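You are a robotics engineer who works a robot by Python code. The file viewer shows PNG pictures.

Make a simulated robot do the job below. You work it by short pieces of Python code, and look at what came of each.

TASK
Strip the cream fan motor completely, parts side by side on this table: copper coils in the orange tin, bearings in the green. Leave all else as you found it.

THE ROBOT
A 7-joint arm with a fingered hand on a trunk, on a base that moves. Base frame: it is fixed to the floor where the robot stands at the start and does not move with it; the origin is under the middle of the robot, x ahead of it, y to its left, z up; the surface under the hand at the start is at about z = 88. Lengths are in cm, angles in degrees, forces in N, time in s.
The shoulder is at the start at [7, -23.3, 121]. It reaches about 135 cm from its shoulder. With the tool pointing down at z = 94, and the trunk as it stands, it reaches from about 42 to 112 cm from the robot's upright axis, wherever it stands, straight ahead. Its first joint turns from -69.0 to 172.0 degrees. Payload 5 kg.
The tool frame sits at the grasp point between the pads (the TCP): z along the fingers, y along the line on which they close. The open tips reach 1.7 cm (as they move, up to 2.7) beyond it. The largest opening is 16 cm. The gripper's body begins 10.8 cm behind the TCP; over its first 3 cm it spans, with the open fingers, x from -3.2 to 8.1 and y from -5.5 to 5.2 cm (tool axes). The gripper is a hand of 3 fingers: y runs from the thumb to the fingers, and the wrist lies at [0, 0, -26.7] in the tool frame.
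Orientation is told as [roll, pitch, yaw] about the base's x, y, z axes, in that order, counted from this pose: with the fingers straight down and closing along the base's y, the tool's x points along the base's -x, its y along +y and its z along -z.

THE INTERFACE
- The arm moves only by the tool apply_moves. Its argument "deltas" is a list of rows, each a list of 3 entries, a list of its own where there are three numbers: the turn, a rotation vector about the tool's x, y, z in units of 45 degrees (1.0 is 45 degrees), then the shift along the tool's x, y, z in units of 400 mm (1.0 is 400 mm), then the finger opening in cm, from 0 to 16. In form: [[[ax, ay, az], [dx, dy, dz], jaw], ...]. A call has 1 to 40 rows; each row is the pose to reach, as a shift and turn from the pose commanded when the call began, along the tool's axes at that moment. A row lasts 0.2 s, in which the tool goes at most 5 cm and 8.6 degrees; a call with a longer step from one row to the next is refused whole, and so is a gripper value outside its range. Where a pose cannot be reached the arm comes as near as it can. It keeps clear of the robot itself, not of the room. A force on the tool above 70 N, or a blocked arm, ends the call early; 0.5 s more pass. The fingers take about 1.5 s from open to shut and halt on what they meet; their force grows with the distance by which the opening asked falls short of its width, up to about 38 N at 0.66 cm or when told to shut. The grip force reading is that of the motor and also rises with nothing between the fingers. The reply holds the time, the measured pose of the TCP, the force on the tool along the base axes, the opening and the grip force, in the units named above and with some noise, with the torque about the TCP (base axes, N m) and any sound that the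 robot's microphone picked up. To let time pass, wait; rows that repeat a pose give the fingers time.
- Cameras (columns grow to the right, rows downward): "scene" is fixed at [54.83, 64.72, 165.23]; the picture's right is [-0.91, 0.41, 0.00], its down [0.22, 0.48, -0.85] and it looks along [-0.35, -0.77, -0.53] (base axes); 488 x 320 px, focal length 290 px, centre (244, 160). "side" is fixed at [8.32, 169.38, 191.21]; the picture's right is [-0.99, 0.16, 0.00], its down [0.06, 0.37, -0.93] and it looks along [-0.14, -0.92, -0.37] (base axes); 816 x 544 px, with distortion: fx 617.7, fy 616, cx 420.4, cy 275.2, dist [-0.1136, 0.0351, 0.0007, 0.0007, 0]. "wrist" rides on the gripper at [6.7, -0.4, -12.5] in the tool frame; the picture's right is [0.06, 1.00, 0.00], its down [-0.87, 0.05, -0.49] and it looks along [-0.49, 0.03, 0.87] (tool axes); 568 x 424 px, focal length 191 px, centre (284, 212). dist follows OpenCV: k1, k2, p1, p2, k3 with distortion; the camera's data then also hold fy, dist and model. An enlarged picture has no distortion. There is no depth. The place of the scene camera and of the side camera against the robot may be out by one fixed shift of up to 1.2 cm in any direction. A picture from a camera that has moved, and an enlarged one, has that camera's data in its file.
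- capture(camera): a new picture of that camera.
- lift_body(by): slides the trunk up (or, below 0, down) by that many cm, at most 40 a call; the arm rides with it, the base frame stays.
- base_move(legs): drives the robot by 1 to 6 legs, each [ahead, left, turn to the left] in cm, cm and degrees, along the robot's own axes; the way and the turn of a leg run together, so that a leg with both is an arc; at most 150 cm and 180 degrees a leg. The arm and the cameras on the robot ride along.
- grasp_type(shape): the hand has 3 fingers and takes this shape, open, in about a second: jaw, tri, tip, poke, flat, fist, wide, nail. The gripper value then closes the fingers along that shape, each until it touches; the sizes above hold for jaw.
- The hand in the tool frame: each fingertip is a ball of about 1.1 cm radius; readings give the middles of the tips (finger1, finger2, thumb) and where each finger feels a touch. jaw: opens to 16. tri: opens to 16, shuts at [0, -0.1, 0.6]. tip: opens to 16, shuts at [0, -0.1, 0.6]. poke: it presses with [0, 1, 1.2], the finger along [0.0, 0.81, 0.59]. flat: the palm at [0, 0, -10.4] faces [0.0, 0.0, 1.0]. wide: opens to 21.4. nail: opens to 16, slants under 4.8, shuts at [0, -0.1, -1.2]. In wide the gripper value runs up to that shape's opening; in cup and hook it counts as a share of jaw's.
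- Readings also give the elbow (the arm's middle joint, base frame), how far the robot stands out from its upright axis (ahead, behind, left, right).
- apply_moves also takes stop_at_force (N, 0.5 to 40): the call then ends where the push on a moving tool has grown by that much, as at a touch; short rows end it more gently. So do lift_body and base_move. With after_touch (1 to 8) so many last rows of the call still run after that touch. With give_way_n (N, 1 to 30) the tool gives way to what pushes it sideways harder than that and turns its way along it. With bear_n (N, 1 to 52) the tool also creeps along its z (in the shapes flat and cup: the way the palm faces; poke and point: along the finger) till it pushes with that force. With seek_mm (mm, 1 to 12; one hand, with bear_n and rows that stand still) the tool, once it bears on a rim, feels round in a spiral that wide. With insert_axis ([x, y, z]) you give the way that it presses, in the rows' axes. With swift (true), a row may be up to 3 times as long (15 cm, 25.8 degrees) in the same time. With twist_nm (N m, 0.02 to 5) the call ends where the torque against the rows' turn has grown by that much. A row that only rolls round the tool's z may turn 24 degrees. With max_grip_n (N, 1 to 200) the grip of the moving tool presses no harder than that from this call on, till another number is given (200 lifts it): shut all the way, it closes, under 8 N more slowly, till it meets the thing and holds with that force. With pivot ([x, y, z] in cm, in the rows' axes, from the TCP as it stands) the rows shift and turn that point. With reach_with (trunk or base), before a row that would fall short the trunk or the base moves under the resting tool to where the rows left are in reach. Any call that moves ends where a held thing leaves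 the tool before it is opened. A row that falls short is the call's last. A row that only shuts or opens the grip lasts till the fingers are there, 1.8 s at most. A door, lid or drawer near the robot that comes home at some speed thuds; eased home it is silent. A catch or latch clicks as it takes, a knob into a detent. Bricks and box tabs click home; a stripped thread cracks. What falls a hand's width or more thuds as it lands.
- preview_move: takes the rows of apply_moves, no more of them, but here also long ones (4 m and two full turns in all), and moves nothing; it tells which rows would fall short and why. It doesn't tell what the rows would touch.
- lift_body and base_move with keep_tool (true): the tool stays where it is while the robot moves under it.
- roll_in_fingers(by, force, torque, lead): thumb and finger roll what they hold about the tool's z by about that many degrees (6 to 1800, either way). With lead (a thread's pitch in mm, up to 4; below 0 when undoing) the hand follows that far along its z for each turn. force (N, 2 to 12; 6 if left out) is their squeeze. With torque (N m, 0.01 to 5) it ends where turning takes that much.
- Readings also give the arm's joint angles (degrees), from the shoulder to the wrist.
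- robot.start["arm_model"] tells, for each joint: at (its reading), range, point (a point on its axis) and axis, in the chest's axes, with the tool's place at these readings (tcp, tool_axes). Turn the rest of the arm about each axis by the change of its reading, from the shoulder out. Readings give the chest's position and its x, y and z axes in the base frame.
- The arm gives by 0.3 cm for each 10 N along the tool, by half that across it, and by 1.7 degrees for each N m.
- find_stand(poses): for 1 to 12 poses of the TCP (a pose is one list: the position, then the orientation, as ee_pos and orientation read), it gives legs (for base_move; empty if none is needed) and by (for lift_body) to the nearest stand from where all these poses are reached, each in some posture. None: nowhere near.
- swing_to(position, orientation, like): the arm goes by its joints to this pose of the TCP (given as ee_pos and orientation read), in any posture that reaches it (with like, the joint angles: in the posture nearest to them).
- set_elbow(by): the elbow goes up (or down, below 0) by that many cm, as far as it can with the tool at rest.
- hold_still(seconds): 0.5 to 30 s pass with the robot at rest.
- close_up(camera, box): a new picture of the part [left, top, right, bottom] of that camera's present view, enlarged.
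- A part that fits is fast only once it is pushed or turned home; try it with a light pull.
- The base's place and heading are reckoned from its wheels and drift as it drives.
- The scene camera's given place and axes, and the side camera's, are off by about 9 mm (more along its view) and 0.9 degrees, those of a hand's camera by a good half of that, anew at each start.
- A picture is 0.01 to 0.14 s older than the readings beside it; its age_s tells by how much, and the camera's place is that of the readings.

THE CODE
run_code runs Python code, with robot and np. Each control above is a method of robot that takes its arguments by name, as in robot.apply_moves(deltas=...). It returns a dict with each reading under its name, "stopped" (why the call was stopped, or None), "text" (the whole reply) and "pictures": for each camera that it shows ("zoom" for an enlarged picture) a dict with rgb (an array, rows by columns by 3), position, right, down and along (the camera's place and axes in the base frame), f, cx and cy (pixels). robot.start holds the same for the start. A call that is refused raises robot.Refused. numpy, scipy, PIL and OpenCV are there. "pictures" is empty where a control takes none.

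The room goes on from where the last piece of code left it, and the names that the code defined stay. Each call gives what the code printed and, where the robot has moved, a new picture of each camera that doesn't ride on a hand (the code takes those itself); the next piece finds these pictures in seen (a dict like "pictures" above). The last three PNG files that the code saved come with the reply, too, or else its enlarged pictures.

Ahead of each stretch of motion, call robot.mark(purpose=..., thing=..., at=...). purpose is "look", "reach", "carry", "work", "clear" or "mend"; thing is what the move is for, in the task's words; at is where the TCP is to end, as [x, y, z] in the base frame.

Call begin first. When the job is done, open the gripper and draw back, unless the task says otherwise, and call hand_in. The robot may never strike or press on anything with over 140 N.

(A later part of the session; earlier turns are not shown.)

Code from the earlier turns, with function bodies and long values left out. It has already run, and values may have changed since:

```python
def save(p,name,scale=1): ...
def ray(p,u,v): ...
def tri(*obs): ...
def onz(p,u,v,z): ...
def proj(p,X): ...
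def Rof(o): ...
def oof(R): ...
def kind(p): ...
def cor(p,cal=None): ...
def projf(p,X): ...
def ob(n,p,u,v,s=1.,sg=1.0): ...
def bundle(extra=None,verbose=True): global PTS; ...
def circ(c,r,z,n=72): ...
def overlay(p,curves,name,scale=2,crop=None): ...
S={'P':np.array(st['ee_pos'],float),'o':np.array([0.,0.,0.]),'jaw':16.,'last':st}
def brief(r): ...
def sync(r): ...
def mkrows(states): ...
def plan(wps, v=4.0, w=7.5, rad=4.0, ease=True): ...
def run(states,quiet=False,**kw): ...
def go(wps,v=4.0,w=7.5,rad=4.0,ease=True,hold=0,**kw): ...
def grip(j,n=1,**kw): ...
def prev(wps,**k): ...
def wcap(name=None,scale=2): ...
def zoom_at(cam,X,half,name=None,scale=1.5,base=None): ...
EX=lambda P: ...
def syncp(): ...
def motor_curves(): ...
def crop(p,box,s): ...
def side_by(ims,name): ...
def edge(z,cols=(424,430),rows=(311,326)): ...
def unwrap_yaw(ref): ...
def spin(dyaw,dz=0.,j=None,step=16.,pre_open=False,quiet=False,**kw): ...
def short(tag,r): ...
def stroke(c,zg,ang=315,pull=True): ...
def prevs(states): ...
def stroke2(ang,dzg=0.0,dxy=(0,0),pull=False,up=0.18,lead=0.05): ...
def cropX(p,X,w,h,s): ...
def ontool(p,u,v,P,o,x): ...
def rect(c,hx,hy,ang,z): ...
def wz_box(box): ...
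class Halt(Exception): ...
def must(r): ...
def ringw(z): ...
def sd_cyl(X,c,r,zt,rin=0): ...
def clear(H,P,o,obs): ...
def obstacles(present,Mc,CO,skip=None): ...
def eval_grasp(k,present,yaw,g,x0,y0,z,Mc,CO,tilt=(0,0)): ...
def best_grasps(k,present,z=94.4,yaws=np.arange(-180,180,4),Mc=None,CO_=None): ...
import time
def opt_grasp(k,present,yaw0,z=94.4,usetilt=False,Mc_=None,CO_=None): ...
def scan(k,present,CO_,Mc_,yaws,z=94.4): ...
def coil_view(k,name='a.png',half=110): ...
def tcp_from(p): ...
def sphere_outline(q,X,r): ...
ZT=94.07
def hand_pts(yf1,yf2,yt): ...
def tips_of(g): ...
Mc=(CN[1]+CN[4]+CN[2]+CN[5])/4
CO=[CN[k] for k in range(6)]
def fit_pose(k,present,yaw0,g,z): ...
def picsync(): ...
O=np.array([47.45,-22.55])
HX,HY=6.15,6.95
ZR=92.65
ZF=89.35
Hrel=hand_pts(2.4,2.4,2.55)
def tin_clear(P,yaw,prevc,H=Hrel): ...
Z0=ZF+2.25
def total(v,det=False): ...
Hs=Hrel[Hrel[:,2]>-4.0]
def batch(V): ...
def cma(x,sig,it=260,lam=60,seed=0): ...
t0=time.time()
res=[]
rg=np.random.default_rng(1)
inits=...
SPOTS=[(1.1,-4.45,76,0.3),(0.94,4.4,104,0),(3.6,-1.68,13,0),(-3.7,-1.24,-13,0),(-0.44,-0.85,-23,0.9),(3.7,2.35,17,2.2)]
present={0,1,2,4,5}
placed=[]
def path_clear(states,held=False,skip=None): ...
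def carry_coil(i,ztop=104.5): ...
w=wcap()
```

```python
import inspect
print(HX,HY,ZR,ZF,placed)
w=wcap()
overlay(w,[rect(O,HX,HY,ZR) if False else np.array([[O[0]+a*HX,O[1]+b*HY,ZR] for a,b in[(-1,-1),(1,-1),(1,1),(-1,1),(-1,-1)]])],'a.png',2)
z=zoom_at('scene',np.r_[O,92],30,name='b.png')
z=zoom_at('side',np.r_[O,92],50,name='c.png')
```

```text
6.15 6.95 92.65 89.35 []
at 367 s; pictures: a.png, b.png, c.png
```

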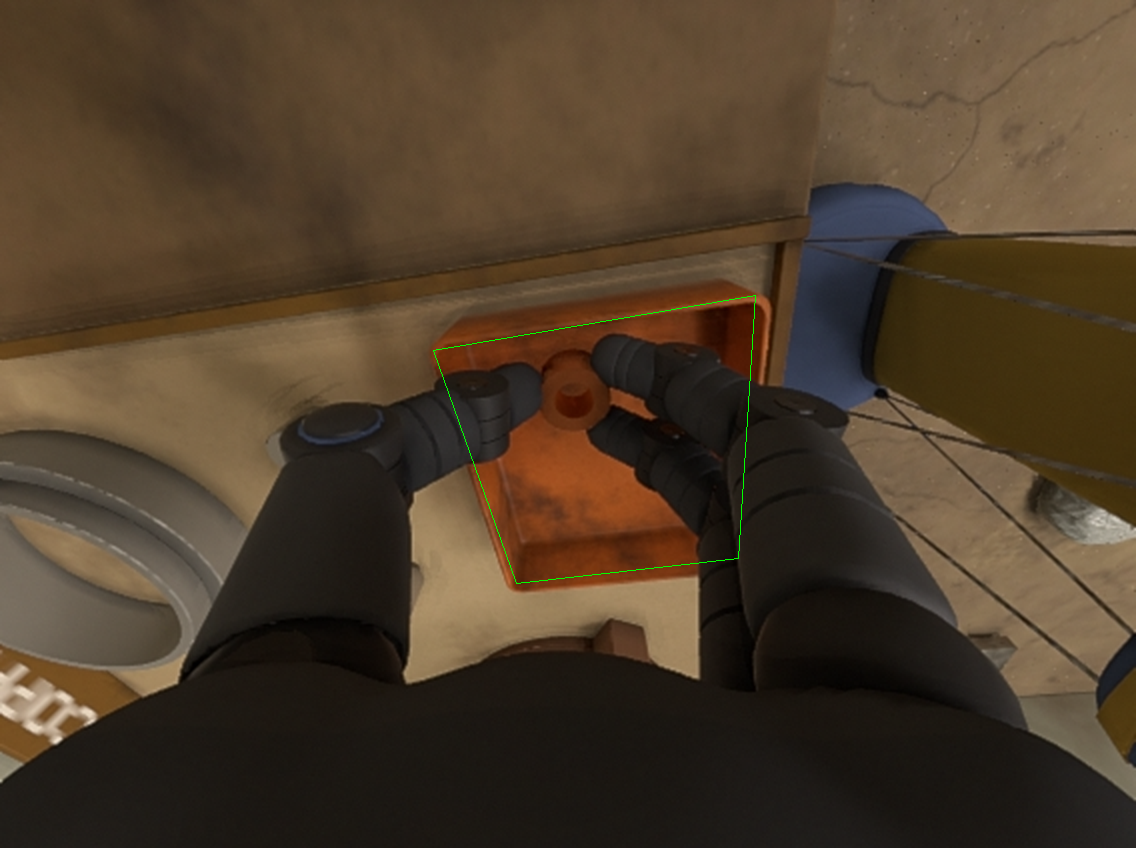

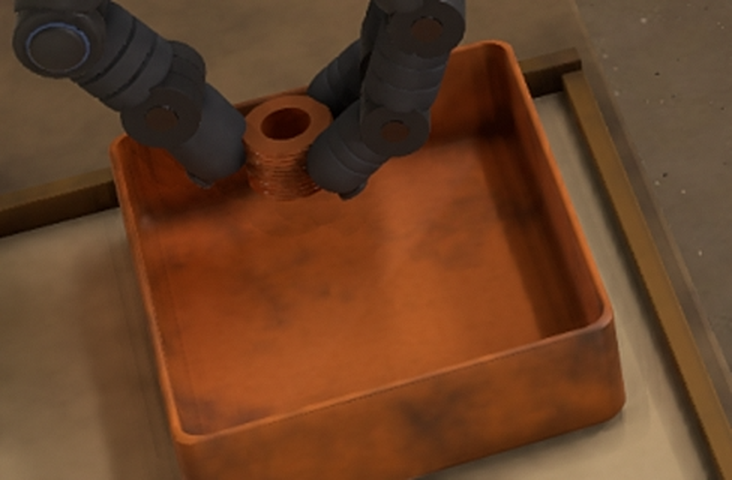

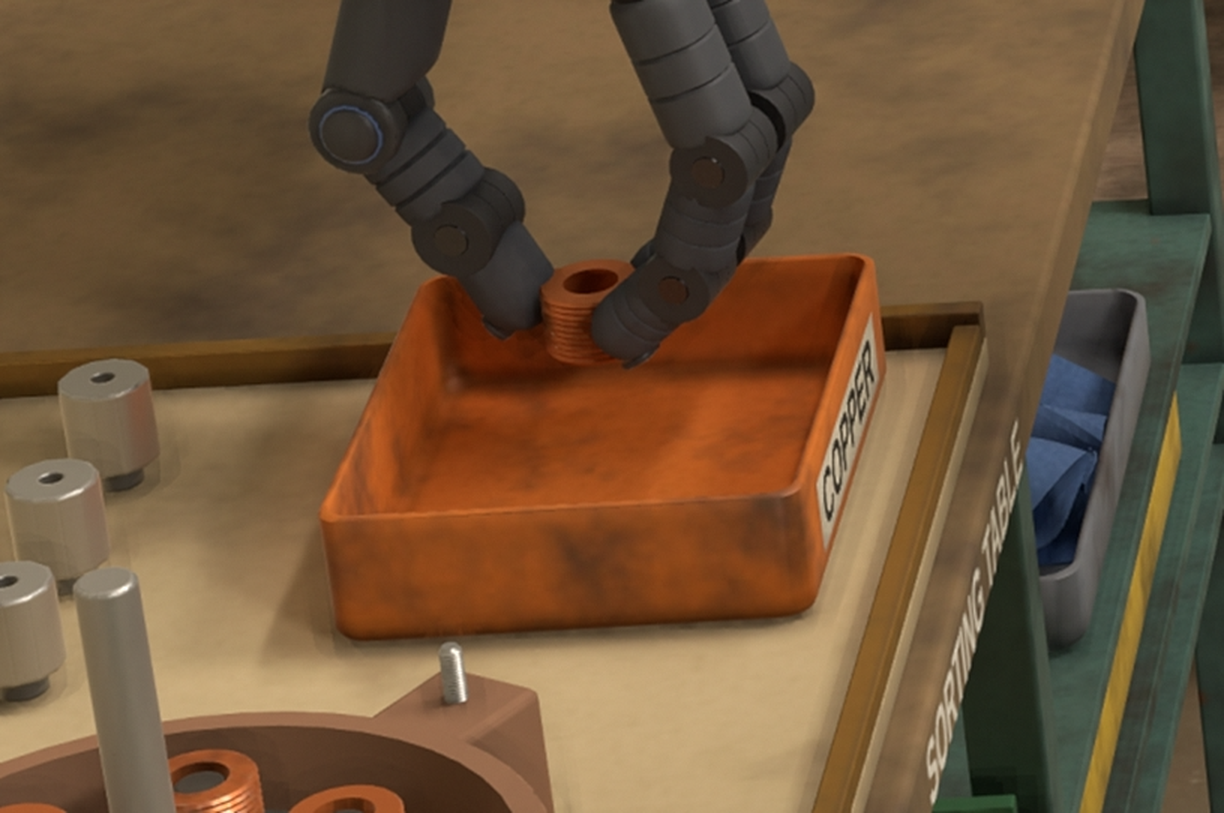

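```python
O=np.array([47.3,-22.3]); HY=6.75
P=np.array([48.4,-26.55,91.3])
print(tin_clear(np.r_[P[:2],91.8],76,[]))
robot.mark(purpose='carry',thing='copper coil into the orange tin',at=[48.4,-26.6,91.0])
r=go([dict(p=[P[0],P[1],92.8],r=0.5),dict(z=90.9)],v=0.6,stop_at_force=2.5,quiet=True); short('down',r); print(r['stopped'],r['touch'],r['fingertips'])
z=zoom_at('scene',np.r_[O,92],30,name='b.png')
z=zoom_at('side',np.r_[O,92],50,name='c.png'); w=wcap('a.png')
```

```text
0.3728214626697828
down stop 368.9 [48.58, -26.64, 91.44] [0.0, 0.0, 76.0] F [-0.2, 0.0, 0.0] T [0.02, 0.06, -0.02] gap 1.63 g 7.7 j7 2.5 
stopped in row 6: the force on the tool changed by as much as was asked; the commanded pose now lies on the row's line, as far along as the tool got [[1.05, 1.18, 0.6], [-0.83, 1.42, 0.54], [-0.06, -1.1, 0.45]] [[1.56, 1.88, 0.65], [-1.47, 1.95, 0.56], [-0.01, -1.94, 0.6]]
at 369 s; pictures: scene, side, b.png, c.png, a.png
```

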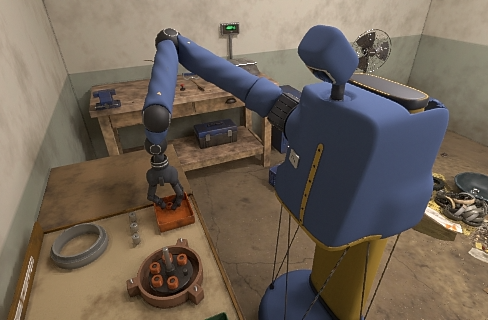

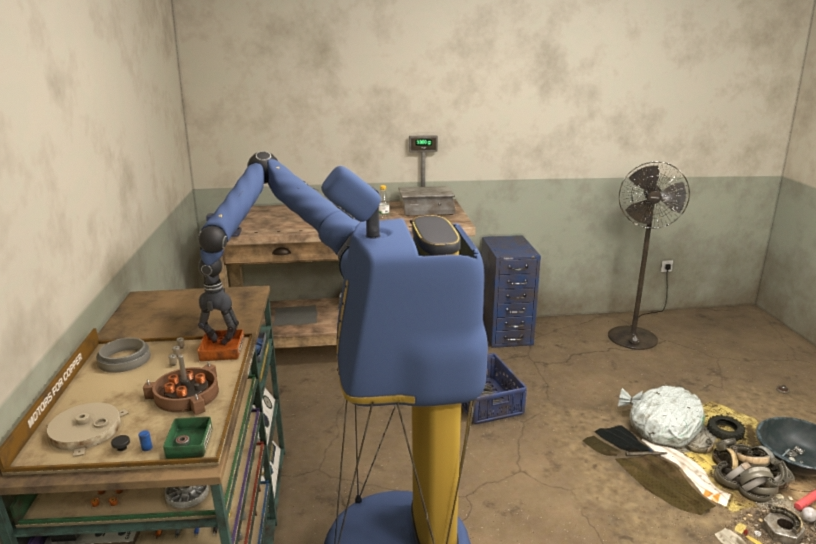

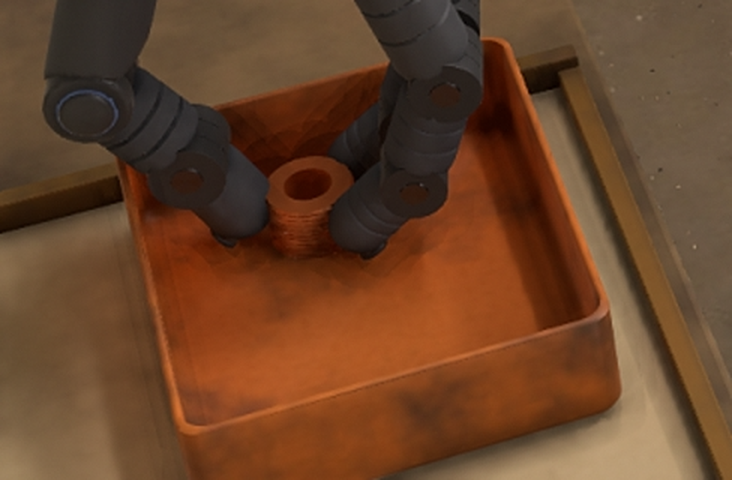

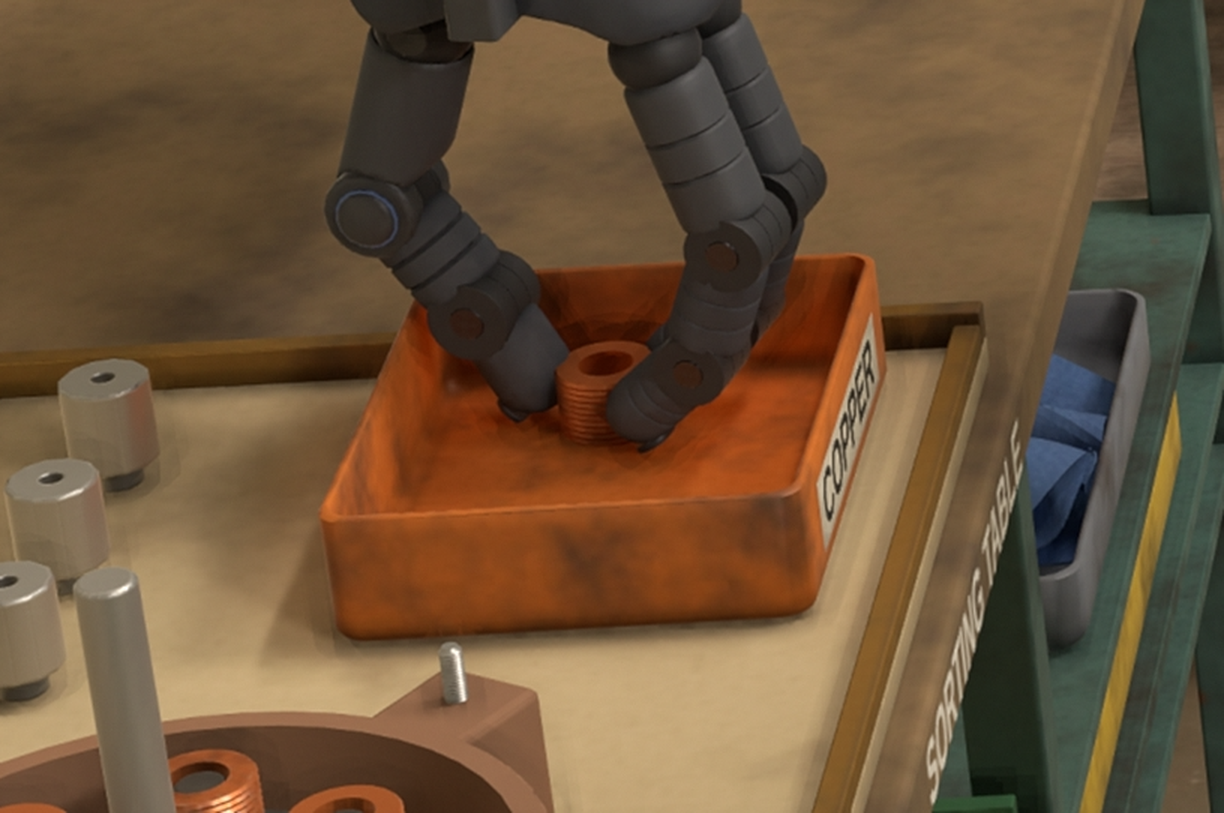

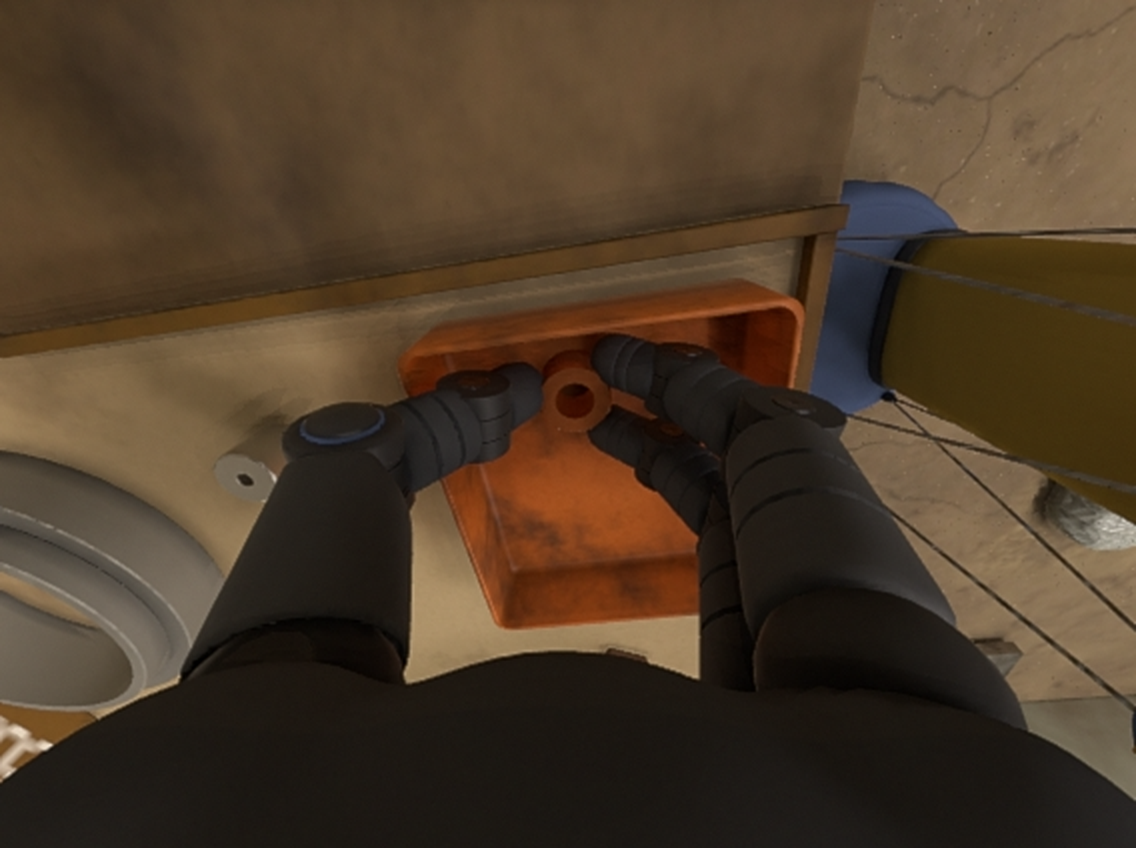

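```python
for k,y in((2,115),(1,55),(4,3),(0,-5),(5,63)):
    pr={2:{0,1,2,4,5},1:{0,1,4,5},4:{0,4,5},0:{0,5},5:{5}}[k]
    print(k,[ (g,)+fit_pose(k,pr,y,g,94.3) for g in(2.7,3.0,3.4)])
def plan_fetch(k,yaw,g,Pg,zend=96.8,verbose=True):
    y0=S['o'][2]; out=Pg[:2]-Mc; out/=np.linalg.norm(out); best=None
    for zt in (99,101,103,104.5,106,107.5):
      for fo in (0.0,1.0,2.0):
        wps=[dict(z=96.0,r=2.5),dict(p=np.r_[S['P'][:2]*0.75+0.25*Pg[:2],max(zt-3,98)],yaw=y0+(yaw-y0)*0.3,r=5,j=g),dict(p=np.r_[Pg[:2]+out*fo,zt],yaw=yaw,r=3),dict(p=np.r_[Pg[:2],zend])]
        s=plan(wps,w=8.2)
        S0=dict(S); n0=int(np.argmax(s[:,2]>94.5)); S['P']=s[n0][:3]; S['o']=s[n0][3:6]; pc=path_clear(s[n0+1:]); S.update(S0)
        if best is None or pc[0]>best[0][0]+0.05: best=(pc,zt,fo,s)
      if best[0][0]>0.8: break
    if verbose: print('fetch path',best[:3],len(best[3]))
    return best
sc,x,Pg=fit_pose(2,present,115,3.0,94.3)
S0=dict(S); S['jaw']=2.9
b=plan_fetch(2,x[0],3.0,Pg); S.update(S0)
print(b[3].round(1)); prevs(b[3])
```

```text
2 [(2.7, 0.12, array([114.6 ,  -0.  ,   0.21]), array([54.71,  9.58, 94.3 ])), (3.0, 0.25, array([1.1128e+02, 1.0000e-02, 1.9000e-01]), array([54.69,  9.57, 94.3 ])), (3.4, 0.27, array([1.1347e+02, 1.0000e-01, 3.1000e-01]), array([54.76,  9.71, 94.3 ]))]
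1 [(2.7, 0.12, array([54.91,  0.  ,  0.21]), array([58.57,  6.92, 94.3 ])), (3.0, 0.24, array([5.311e+01, 3.000e-02, 1.900e-01]), array([58.57,  6.95, 94.3 ])), (3.4, 0.25, array([53.85,  0.07,  0.35]), array([58.73,  6.89, 94.3 ]))]
4 [(2.7, 0.12, array([3.25, 0.  , 0.21]), array([50.22,  2.62, 94.3 ])), (3.0, 0.25, array([ 2.54, -0.  ,  0.19]), array([50.22,  2.64, 94.3 ])), (3.4, 0.28, array([-1.29, -0.17,  0.26]), array([50.04,  2.58, 94.3 ]))]
0 [(2.7, 0.12, array([-3.93,  0.  ,  0.21]), array([58.24,  2.26, 94.3 ])), (3.0, 0.25, array([-6.4 , -0.  ,  0.19]), array([58.23,  2.28, 94.3 ])), (3.4, 0.29, array([-0.33,  0.27,  0.19]), array([58.52,  2.27, 94.3 ]))]
5 [(2.7, 0.12, array([63.58,  0.  ,  0.21]), array([54.3 ,  0.29, 94.3 ])), (3.0, 0.24, array([ 6.255e+01, -4.000e-02,  1.800e-01]), array([54.25,  0.26, 94.3 ])), (3.4, 0.26, array([61.62, -0.08,  0.34]), array([54.37,  0.15, 94.3 ]))]
fetch path ((0.91, [54.7, 9.6, 96.8]), 106, 1.0) 16
[[ 48.6 -26.6  92.3   0.    0.   76.    2.9]
 [ 48.6 -26.6  94.4   0.    0.   76.1   2.9]
 [ 48.8 -25.1  97.2   0.    0.   77.8   2.9]
 [ 49.4 -22.   99.6   0.    0.   81.5   3. ]
 [ 49.9 -18.7 101.8   0.    0.   85.1   3. ]
 [ 50.5 -15.  103.1   0.    0.   88.7   3. ]
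 [ 51.2 -11.2 103.7   0.    0.   92.2   3. ]
 [ 51.8  -7.3 104.1   0.    0.   95.6   3. ]
 [ 52.5  -3.4 104.5   0.    0.   99.    3. ]
 [ 53.1   0.5 104.9   0.    0.  102.4   3. ]
 [ 53.7   4.3 105.3   0.    0.  105.8   3. ]
 [ 54.4   8.2 105.7   0.    0.  109.2   3. ]
 [ 54.7  10.2 103.    0.    0.  111.3   3. ]
 [ 54.7   9.9  99.8   0.    0.  111.3   3. ]
 [ 54.7   9.7  97.7   0.    0.  111.3   3. ]
 [ 54.7   9.6  96.8   0.    0.  111.3   3. ]]
every row is in reach
at 369 s; pictures: scene, side
```

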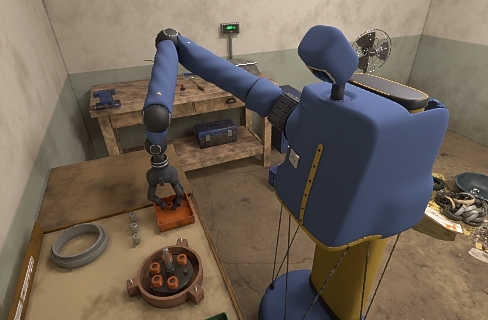

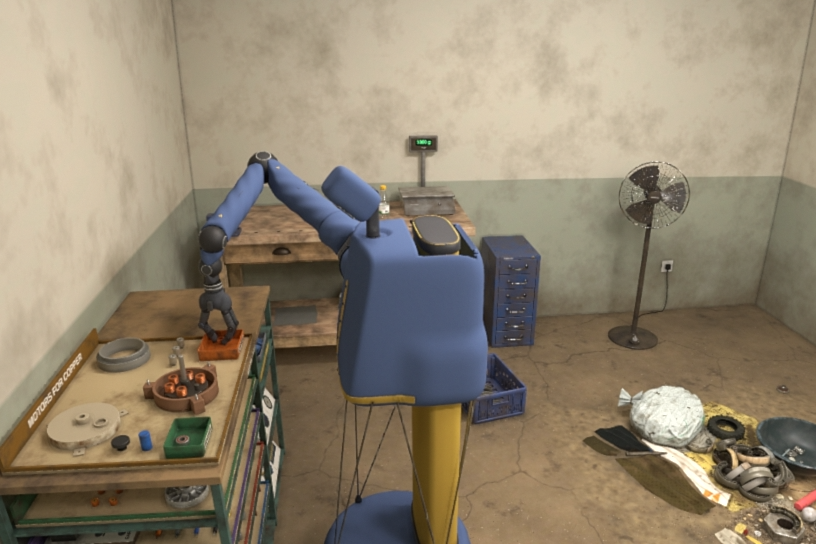

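```python
placed.append(S['P'][:2].copy())
robot.mark(purpose='clear',thing='copper coil in the orange tin',at=[48.6,-26.6,96])
r=must(grip(2.9,n=2,quiet=True)); short('open',r)
b=plan_fetch(2,x[0],3.0,Pg)
robot.mark(purpose='reach',thing='second copper coil',at=Pg.round(1).tolist())
r=must(run(b[3],quiet=True)); short('over',r)
z=coil_view(2); print(tcp_from(wcap()) if True else '')
zs=zoom_at('scene',np.r_[O,92],30,name='b.png')
zs=zoom_at('side',np.r_[Mc,94],50,name='c.png')
```

```text
open  370.4 [48.56, -26.64, 91.46] [-0.1, 0.0, 76.0] F [-1.7, 0.6, 0.4] T [-0.02, -0.02, -0.03] gap 2.88 g 0.1 j7 2.6 
fetch path ((0.91, [54.7, 9.6, 96.8]), 106, 1.0) 16
over  374.0 [54.77, 9.76, 96.66] [-0.1, 0.0, 111.5] F [0.1, 0.7, -0.3] T [0.01, 0.04, 0.01] gap 2.93 g 0.1 j7 -10.7 
(array([54.6637522 ,  9.74846463, 96.57552266]), array([[ 3.65903466e-01, -9.30649981e-01,  3.85782141e-04],
       [-9.30704859e-01, -3.65948931e-01,  1.10785889e-03],
       [-9.07457323e-04, -7.41130272e-04, -1.00001862e+00]]))
at 374 s; pictures: scene, side, a.png, b.png, c.png
```

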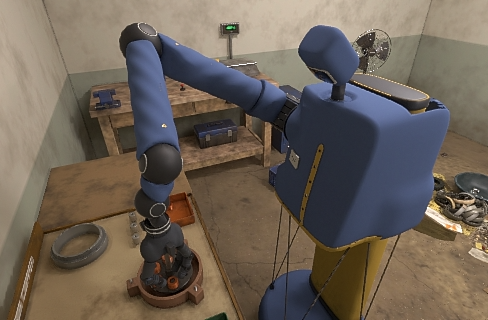

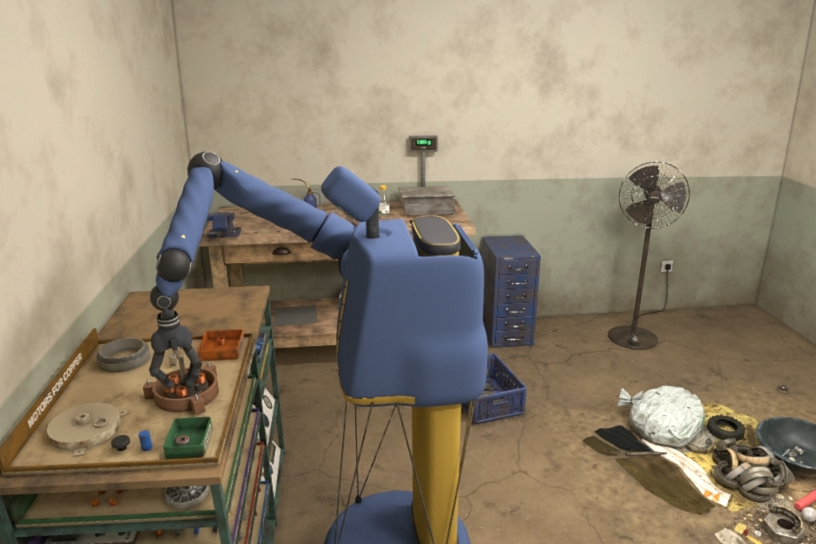

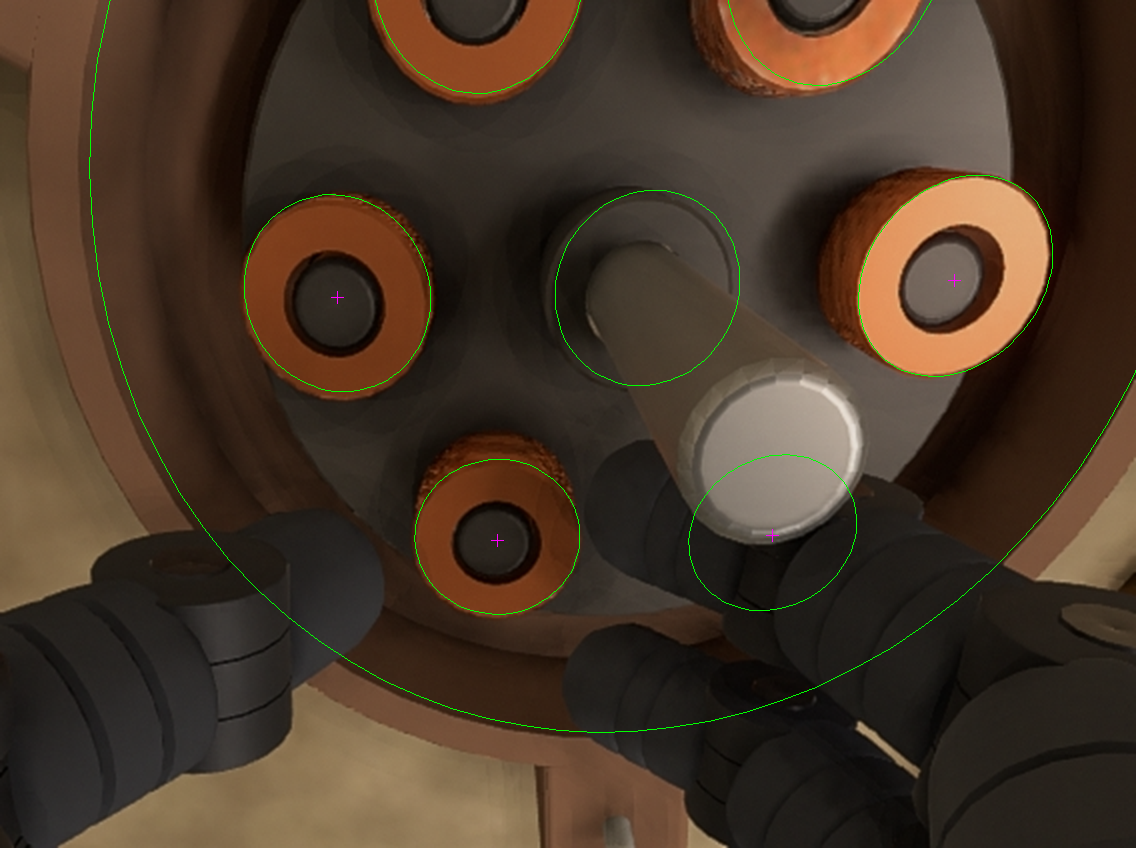

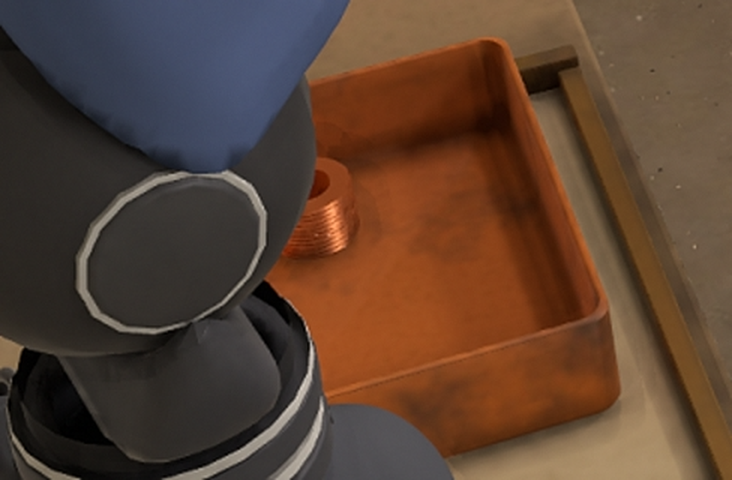

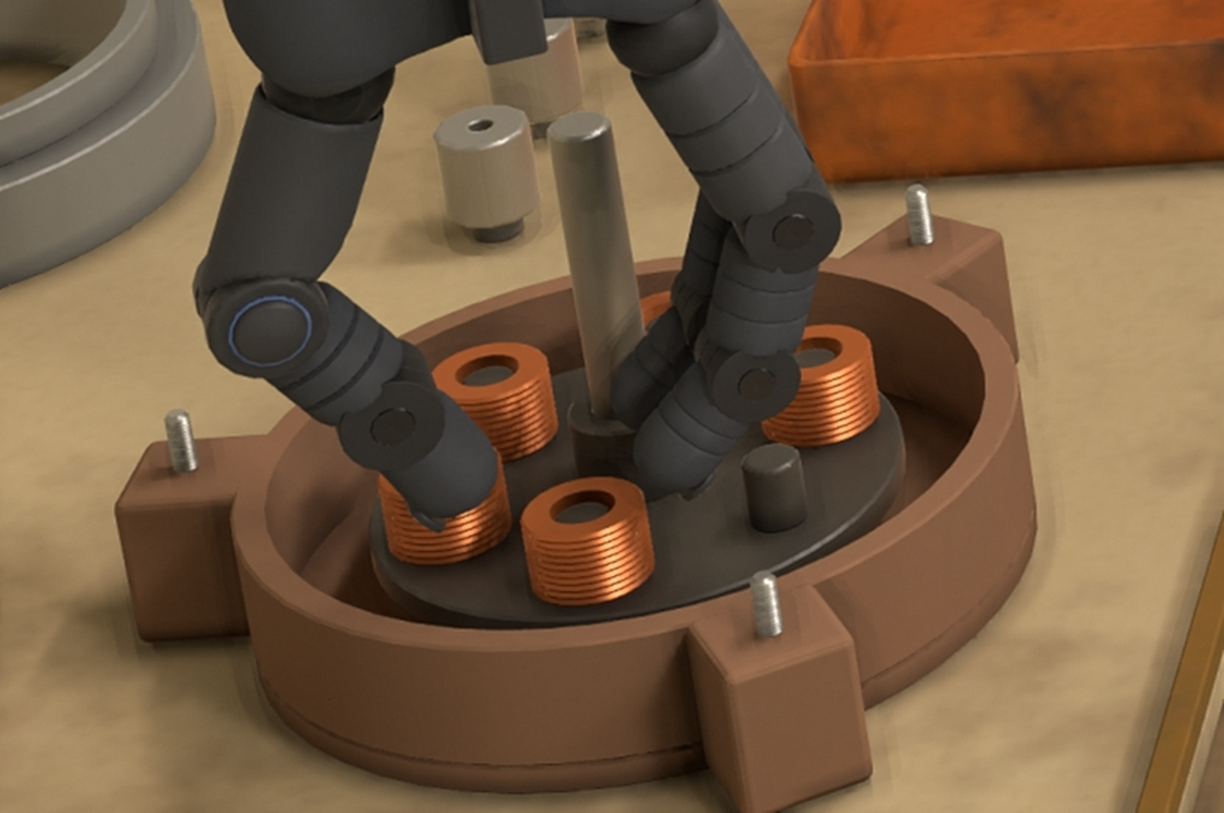

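```python
def est_tcp(n=3):
    Ps=[tcp_from(wcap())[0] for i in range(n)]; return np.mean(Ps,0),np.std(Ps,0)
Pm,sd=est_tcp(); print(Pm,sd,S['P'])
for k,(u,v) in {2:(497,538),1:(337,298),4:(953,277)}.items(): print(k,onz(cor(z),u/2,v/2,ZT),CO[k])
S['P'][:]=0.75*Pm+0.25*S['P']
robot.mark(purpose='reach',thing='second copper coil',at=Pg.round(1).tolist())
r=go([dict(p=np.r_[Pg[:2],96.0],r=0.4),dict(z=94.3)],v=0.7,stop_at_force=7,quiet=True); short('down',r); print(r['touch'])
z=coil_view(2)
```

```text
[54.6637522   9.74846463 96.57552266] [7.10542736e-15 0.00000000e+00 1.42108547e-14] [54.69  9.57 96.8 ]
2 [54.53  9.48 94.07] [54.52  9.49]
1 [58.41  7.06 94.07] [58.4   7.04]
4 [50.24  2.8  94.07] [50.21  2.83]
down  375.4 [54.47, 9.58, 94.11] [-0.1, 0.0, 111.5] F [0.1, 0.1, 0.1] T [0.01, 0.02, 0.01] gap 2.93 g 0.1 j7 -10.2 
Traceback (most recent call last):
  File "code92", line 7, in <module>
    r=go([dict(p=np.r_[Pg[:2],96.0],r=0.4),dict(z=94.3)],v=0.7,stop_at_force=7,quiet=True); short('down',r); print(r['touch'])
                                                                                                                   ~^^^^^^^^^
KeyError: 'touch'
at 375 s; pictures: scene, side
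```

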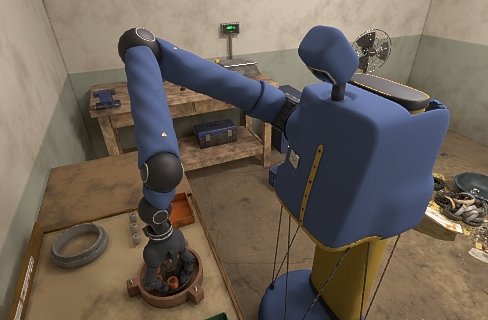

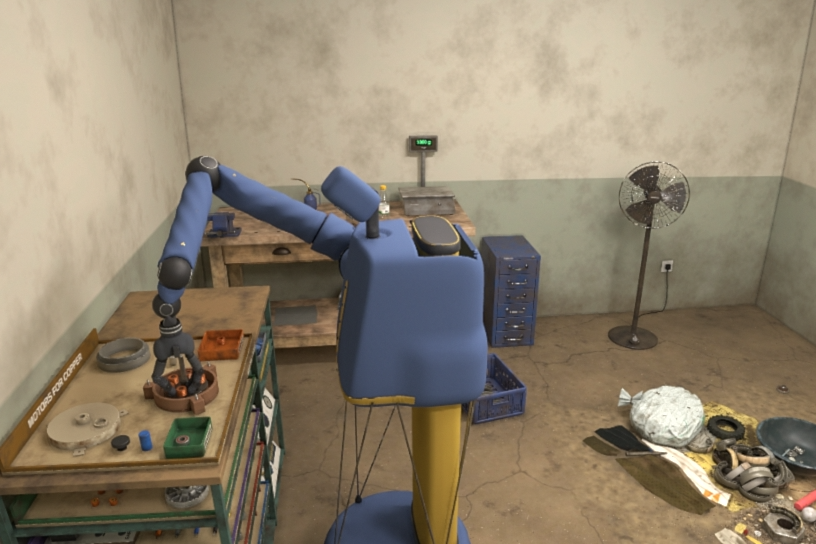

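```python
z=coil_view(2); print(tcp_from(wcap())[0],S['P'])
zs=zoom_at('side',np.r_[Mc,94],50,name='c.png')
```

```text
[54.48803222  9.56703235 94.13829349] [54.69  9.57 94.3 ]
at 375 s; pictures: a.png, c.png
```

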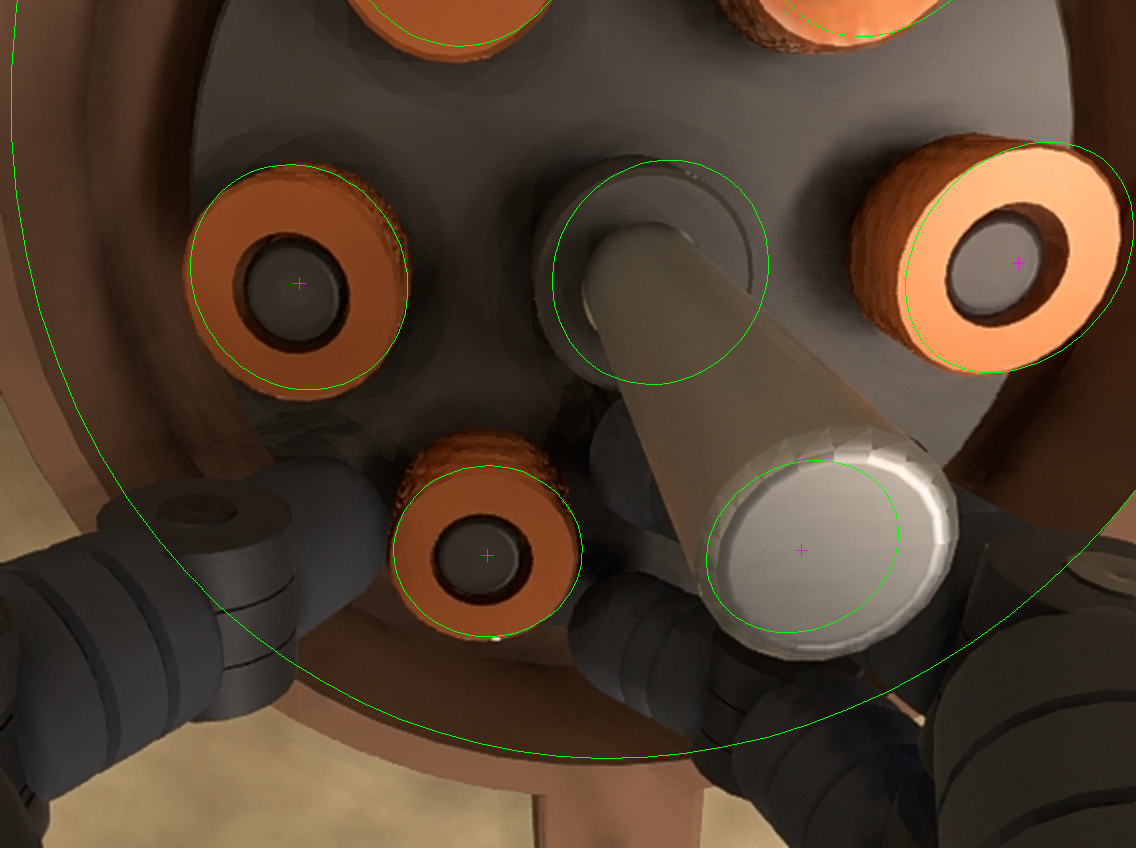

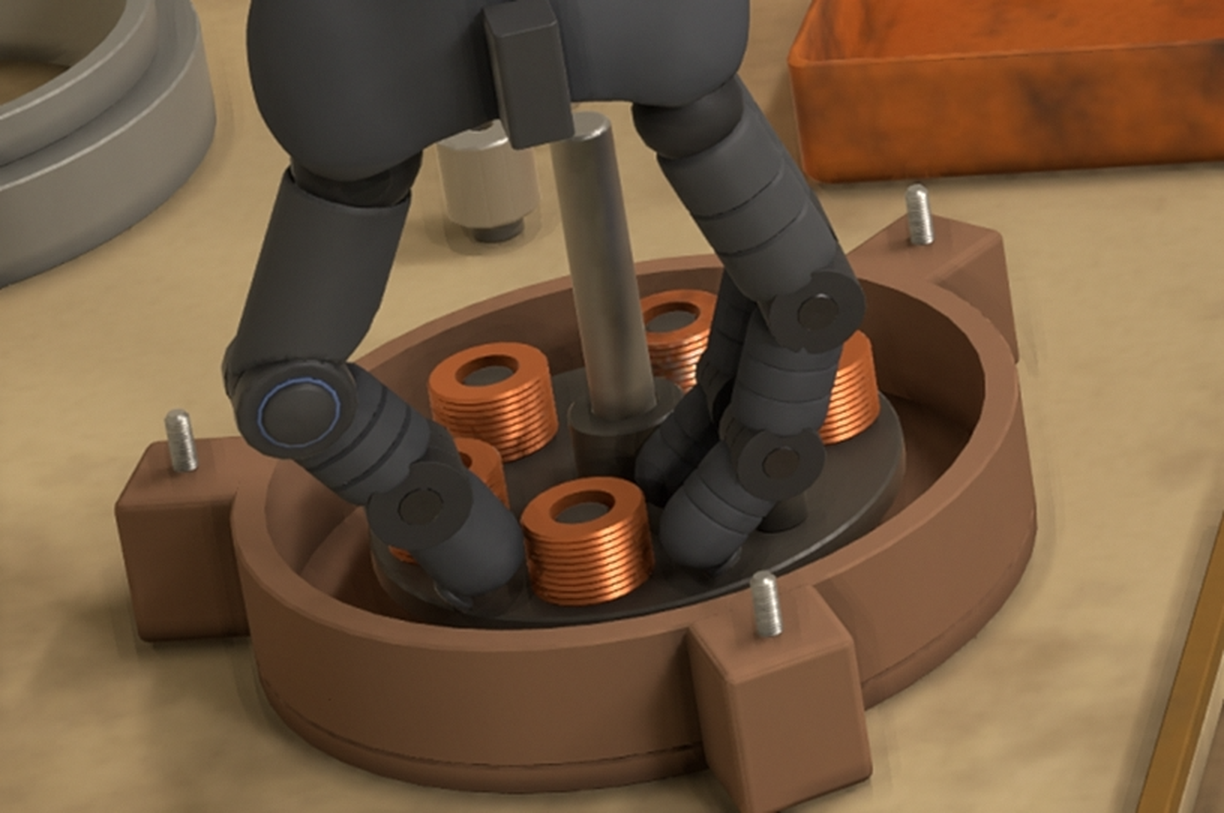

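```python
robot.mark(purpose='work',thing='second copper coil off its post',at=[54.6,9.6,97.3])
r=must(grip(0,n=2,max_grip_n=10,quiet=True)); short('grip',r); print(r.get('touch'),r['fingertips'])
r=go([dict(z=97.3)],v=0.9,stop_at_force=9,quiet=True); short('lift',r); print(r.get('touch'))
z=coil_view(2); zs=zoom_at('side',np.r_[Mc,94],50,name='c.png')
```

```text
grip  376.6 [54.46, 9.59, 94.13] [-0.1, 0.0, 111.5] F [0.3, 0.4, -0.3] T [0.01, 0.02, -0.03] gap 1.94 g 6.5 j7 -10.2 
[[0.88, 0.85, 0.62], [-0.84, 1.13, 0.54], [-0.01, -1.45, 0.53]] [[1.46, 1.56, 0.64], [-1.48, 1.68, 0.71], [-0.03, -2.42, 0.49]]
lift  378.5 [54.41, 9.37, 97.22] [-0.1, 0.0, 111.5] F [-0.2, 1.1, -0.4] T [-0.01, -0.02, -0.03] gap 1.79 g 7.0 j7 -10.5 
[[0.91, 0.81, 0.56], [-0.99, 1.11, 0.63], [-0.04, -1.32, 0.43]]
at 378 s; pictures: scene, side, a.png, c.png
```

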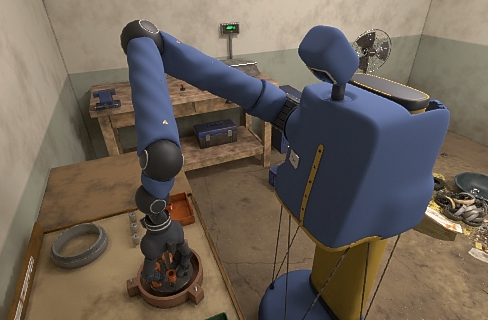

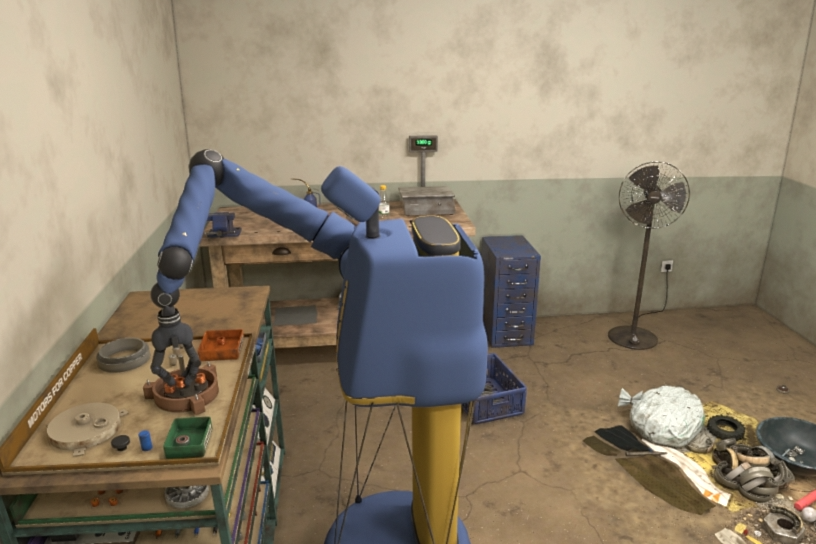

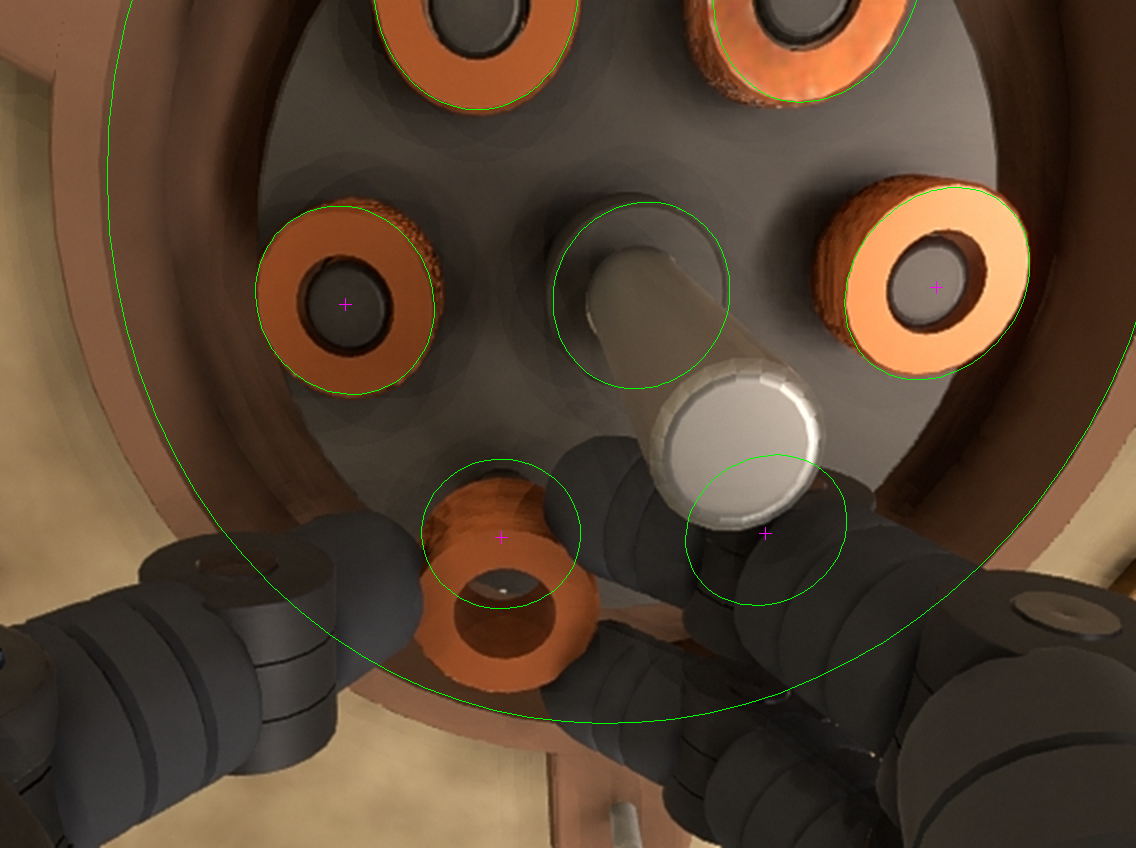

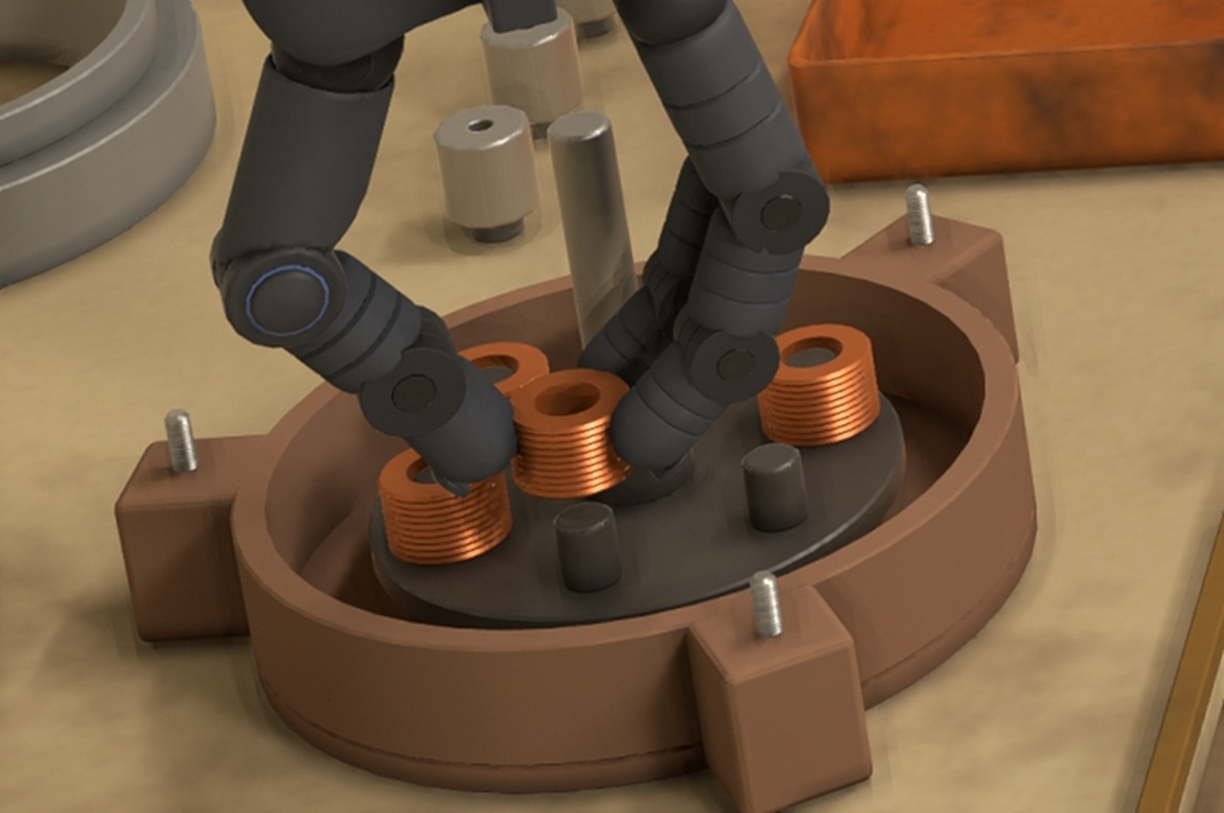

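```python
present.discard(2)
print(Hrel.shape,Hs.shape,Hrel[[0,6,22,28,44,50]].round(2))
```

```text
(66, 4) (44, 4) [[ 1.5   2.4   0.62  1.08]
 [ 1.5   4.35 -1.33  1.12]
 [-1.5   2.4   0.62  1.08]
 [-1.5   4.35 -1.33  1.12]
 [ 0.   -2.55  0.46  1.19]
 [ 0.   -3.8  -1.82  1.22]]
at 378 s; pictures: none, as the robot has not moved
```

```python
Z0=91.42
FIX=[np.array([1.0,-4.25])]
GY=[111,53,3,-6,62]
def batch(V):
    N=len(V); m=6-len(FIX); V=V.reshape(N,m,4); h=np.abs(V[:,:,3]); a=np.radians(V[:,:,2]*10)
    lx,ly=-Hs[:,0],Hs[:,1]
    X=V[:,:,0,None]+np.cos(a)[...,None]*lx-np.sin(a)[...,None]*ly
    Y=V[:,:,1,None]+np.sin(a)[...,None]*lx+np.cos(a)[...,None]*ly
    Z=Z0+h[...,None]-Hs[:,2]
    cx=V[:,:,0]-np.sin(a)*0.2; cy=V[:,:,1]+np.cos(a)*0.2
    dr=np.minimum(HX-np.abs(X),HY-np.abs(Y)); dz=Z-ZR
    c=(np.where(dz>0,np.hypot(np.maximum(dr,0),dz),dr)-Hs[:,3]).min(2)
    c=np.minimum(c,np.minimum(HX-np.abs(cx),HY-np.abs(cy))-1.4)
    for i in range(m):
        oth=[(np.full(N,q[0]),np.full(N,q[1])) for q in FIX]+[(cx[:,j],cy[:,j]) for j in range(i)]
        for qx,qy in oth:
            d=np.hypot(X[:,i]-qx[:,None],Y[:,i]-qy[:,None])-1.4; e=Z[:,i]-(ZF+2.07)
            s=(np.where((d>0)&(e>0),np.hypot(d,e),np.maximum(d,e))-Hs[:,3]).min(1)+0.2
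            c[:,i]=np.minimum(c[:,i],np.minimum(s,np.hypot(cx[:,i]-qx,cy[:,i]-qy)-2.75))
    yw=V[:,:,2]; gy=np.array(GY[-m:])/10
    return (60*np.maximum(0,0.35-c)**2+h*h*0.5+h*0.1+0.2*np.maximum(0,-3.5-yw)**2+0.2*np.maximum(0,yw-20)**2+0.002*(yw-gy)**2).sum(1),c
def search(n=40,seed=1,it=220):
    m=6-len(FIX); rg=np.random.default_rng(seed); out=[]; t0=time.time()
    for t in range(n):
        if t<4: x0=np.array([[s[0],s[1],s[2]/10,s[3]] for s in SPOTS[-m:]]).ravel(); sg=0.3
        else: x0=np.c_[rg.uniform(-4,4,m),rg.uniform(-4.5,4.5,m),np.array(GY[-m:])/10+rg.normal(0,5,m),np.full(m,0.5)].ravel(); sg=1.0
        x_=cma(x0,sg,it=it,seed=t+seed*100); f_,c_=batch(x_[None]); out.append((f_[0],x_.reshape(m,4),c_[0]))
        if time.time()-t0>50: break
    out.sort(key=lambda t:t[0]); return out
out=search()
print(len(out))
for f_,x_,c_ in out[:5]: print(round(f_,2),(x_*[1,1,10,1]).round(1).tolist(),c_.round(2))
```

```text
40
0.76 [[3.7, 0.5, 13.0, 0.2], [-1.7, -2.4, -38.1, 0.4], [0.8, -0.1, 45.3, 0.0], [-3.7, 0.0, -13.6, 0.0], [1.0, 4.1, 99.2, 0.4]] [0.4  0.4  0.39 0.36 0.41]
2.26 [[0.9, 4.3, 102.5, -0.1], [-1.3, -2.2, -37.3, 0.1], [3.1, -1.5, 20.5, 0.2], [-3.7, -0.0, -11.8, 0.3], [0.8, 1.1, 80.2, 1.9]] [0.41 0.38 0.57 0.4  0.36]
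2.32 [[0.1, -1.2, 99.9, -0.1], [0.8, 4.3, 102.6, 0.1], [3.6, -1.2, 11.5, 0.2], [-3.3, -0.5, -6.5, 0.2], [-1.8, -3.8, 89.9, 2.0]] [0.46 0.42 0.38 0.42 0.34]
2.43 [[-0.0, -1.2, 86.6, -0.1], [0.8, 4.3, 102.4, 0.1], [-3.5, -0.5, -7.5, -0.0], [3.6, -1.2, 11.6, 0.3], [-1.9, -3.8, 90.3, 2.0]] [0.48 0.42 0.4  0.41 0.34]
2.55 [[0.9, 4.4, 103.1, -0.1], [2.7, -1.6, 26.7, -0.0], [-3.8, -1.5, -12.9, -0.1], [-0.8, -0.8, -17.2, 0.3], [3.2, 1.7, 25.6, 2.1]] [0.35 0.39 0.35 0.34 0.33]
at 378 s; pictures: none, as the robot has not moved
```

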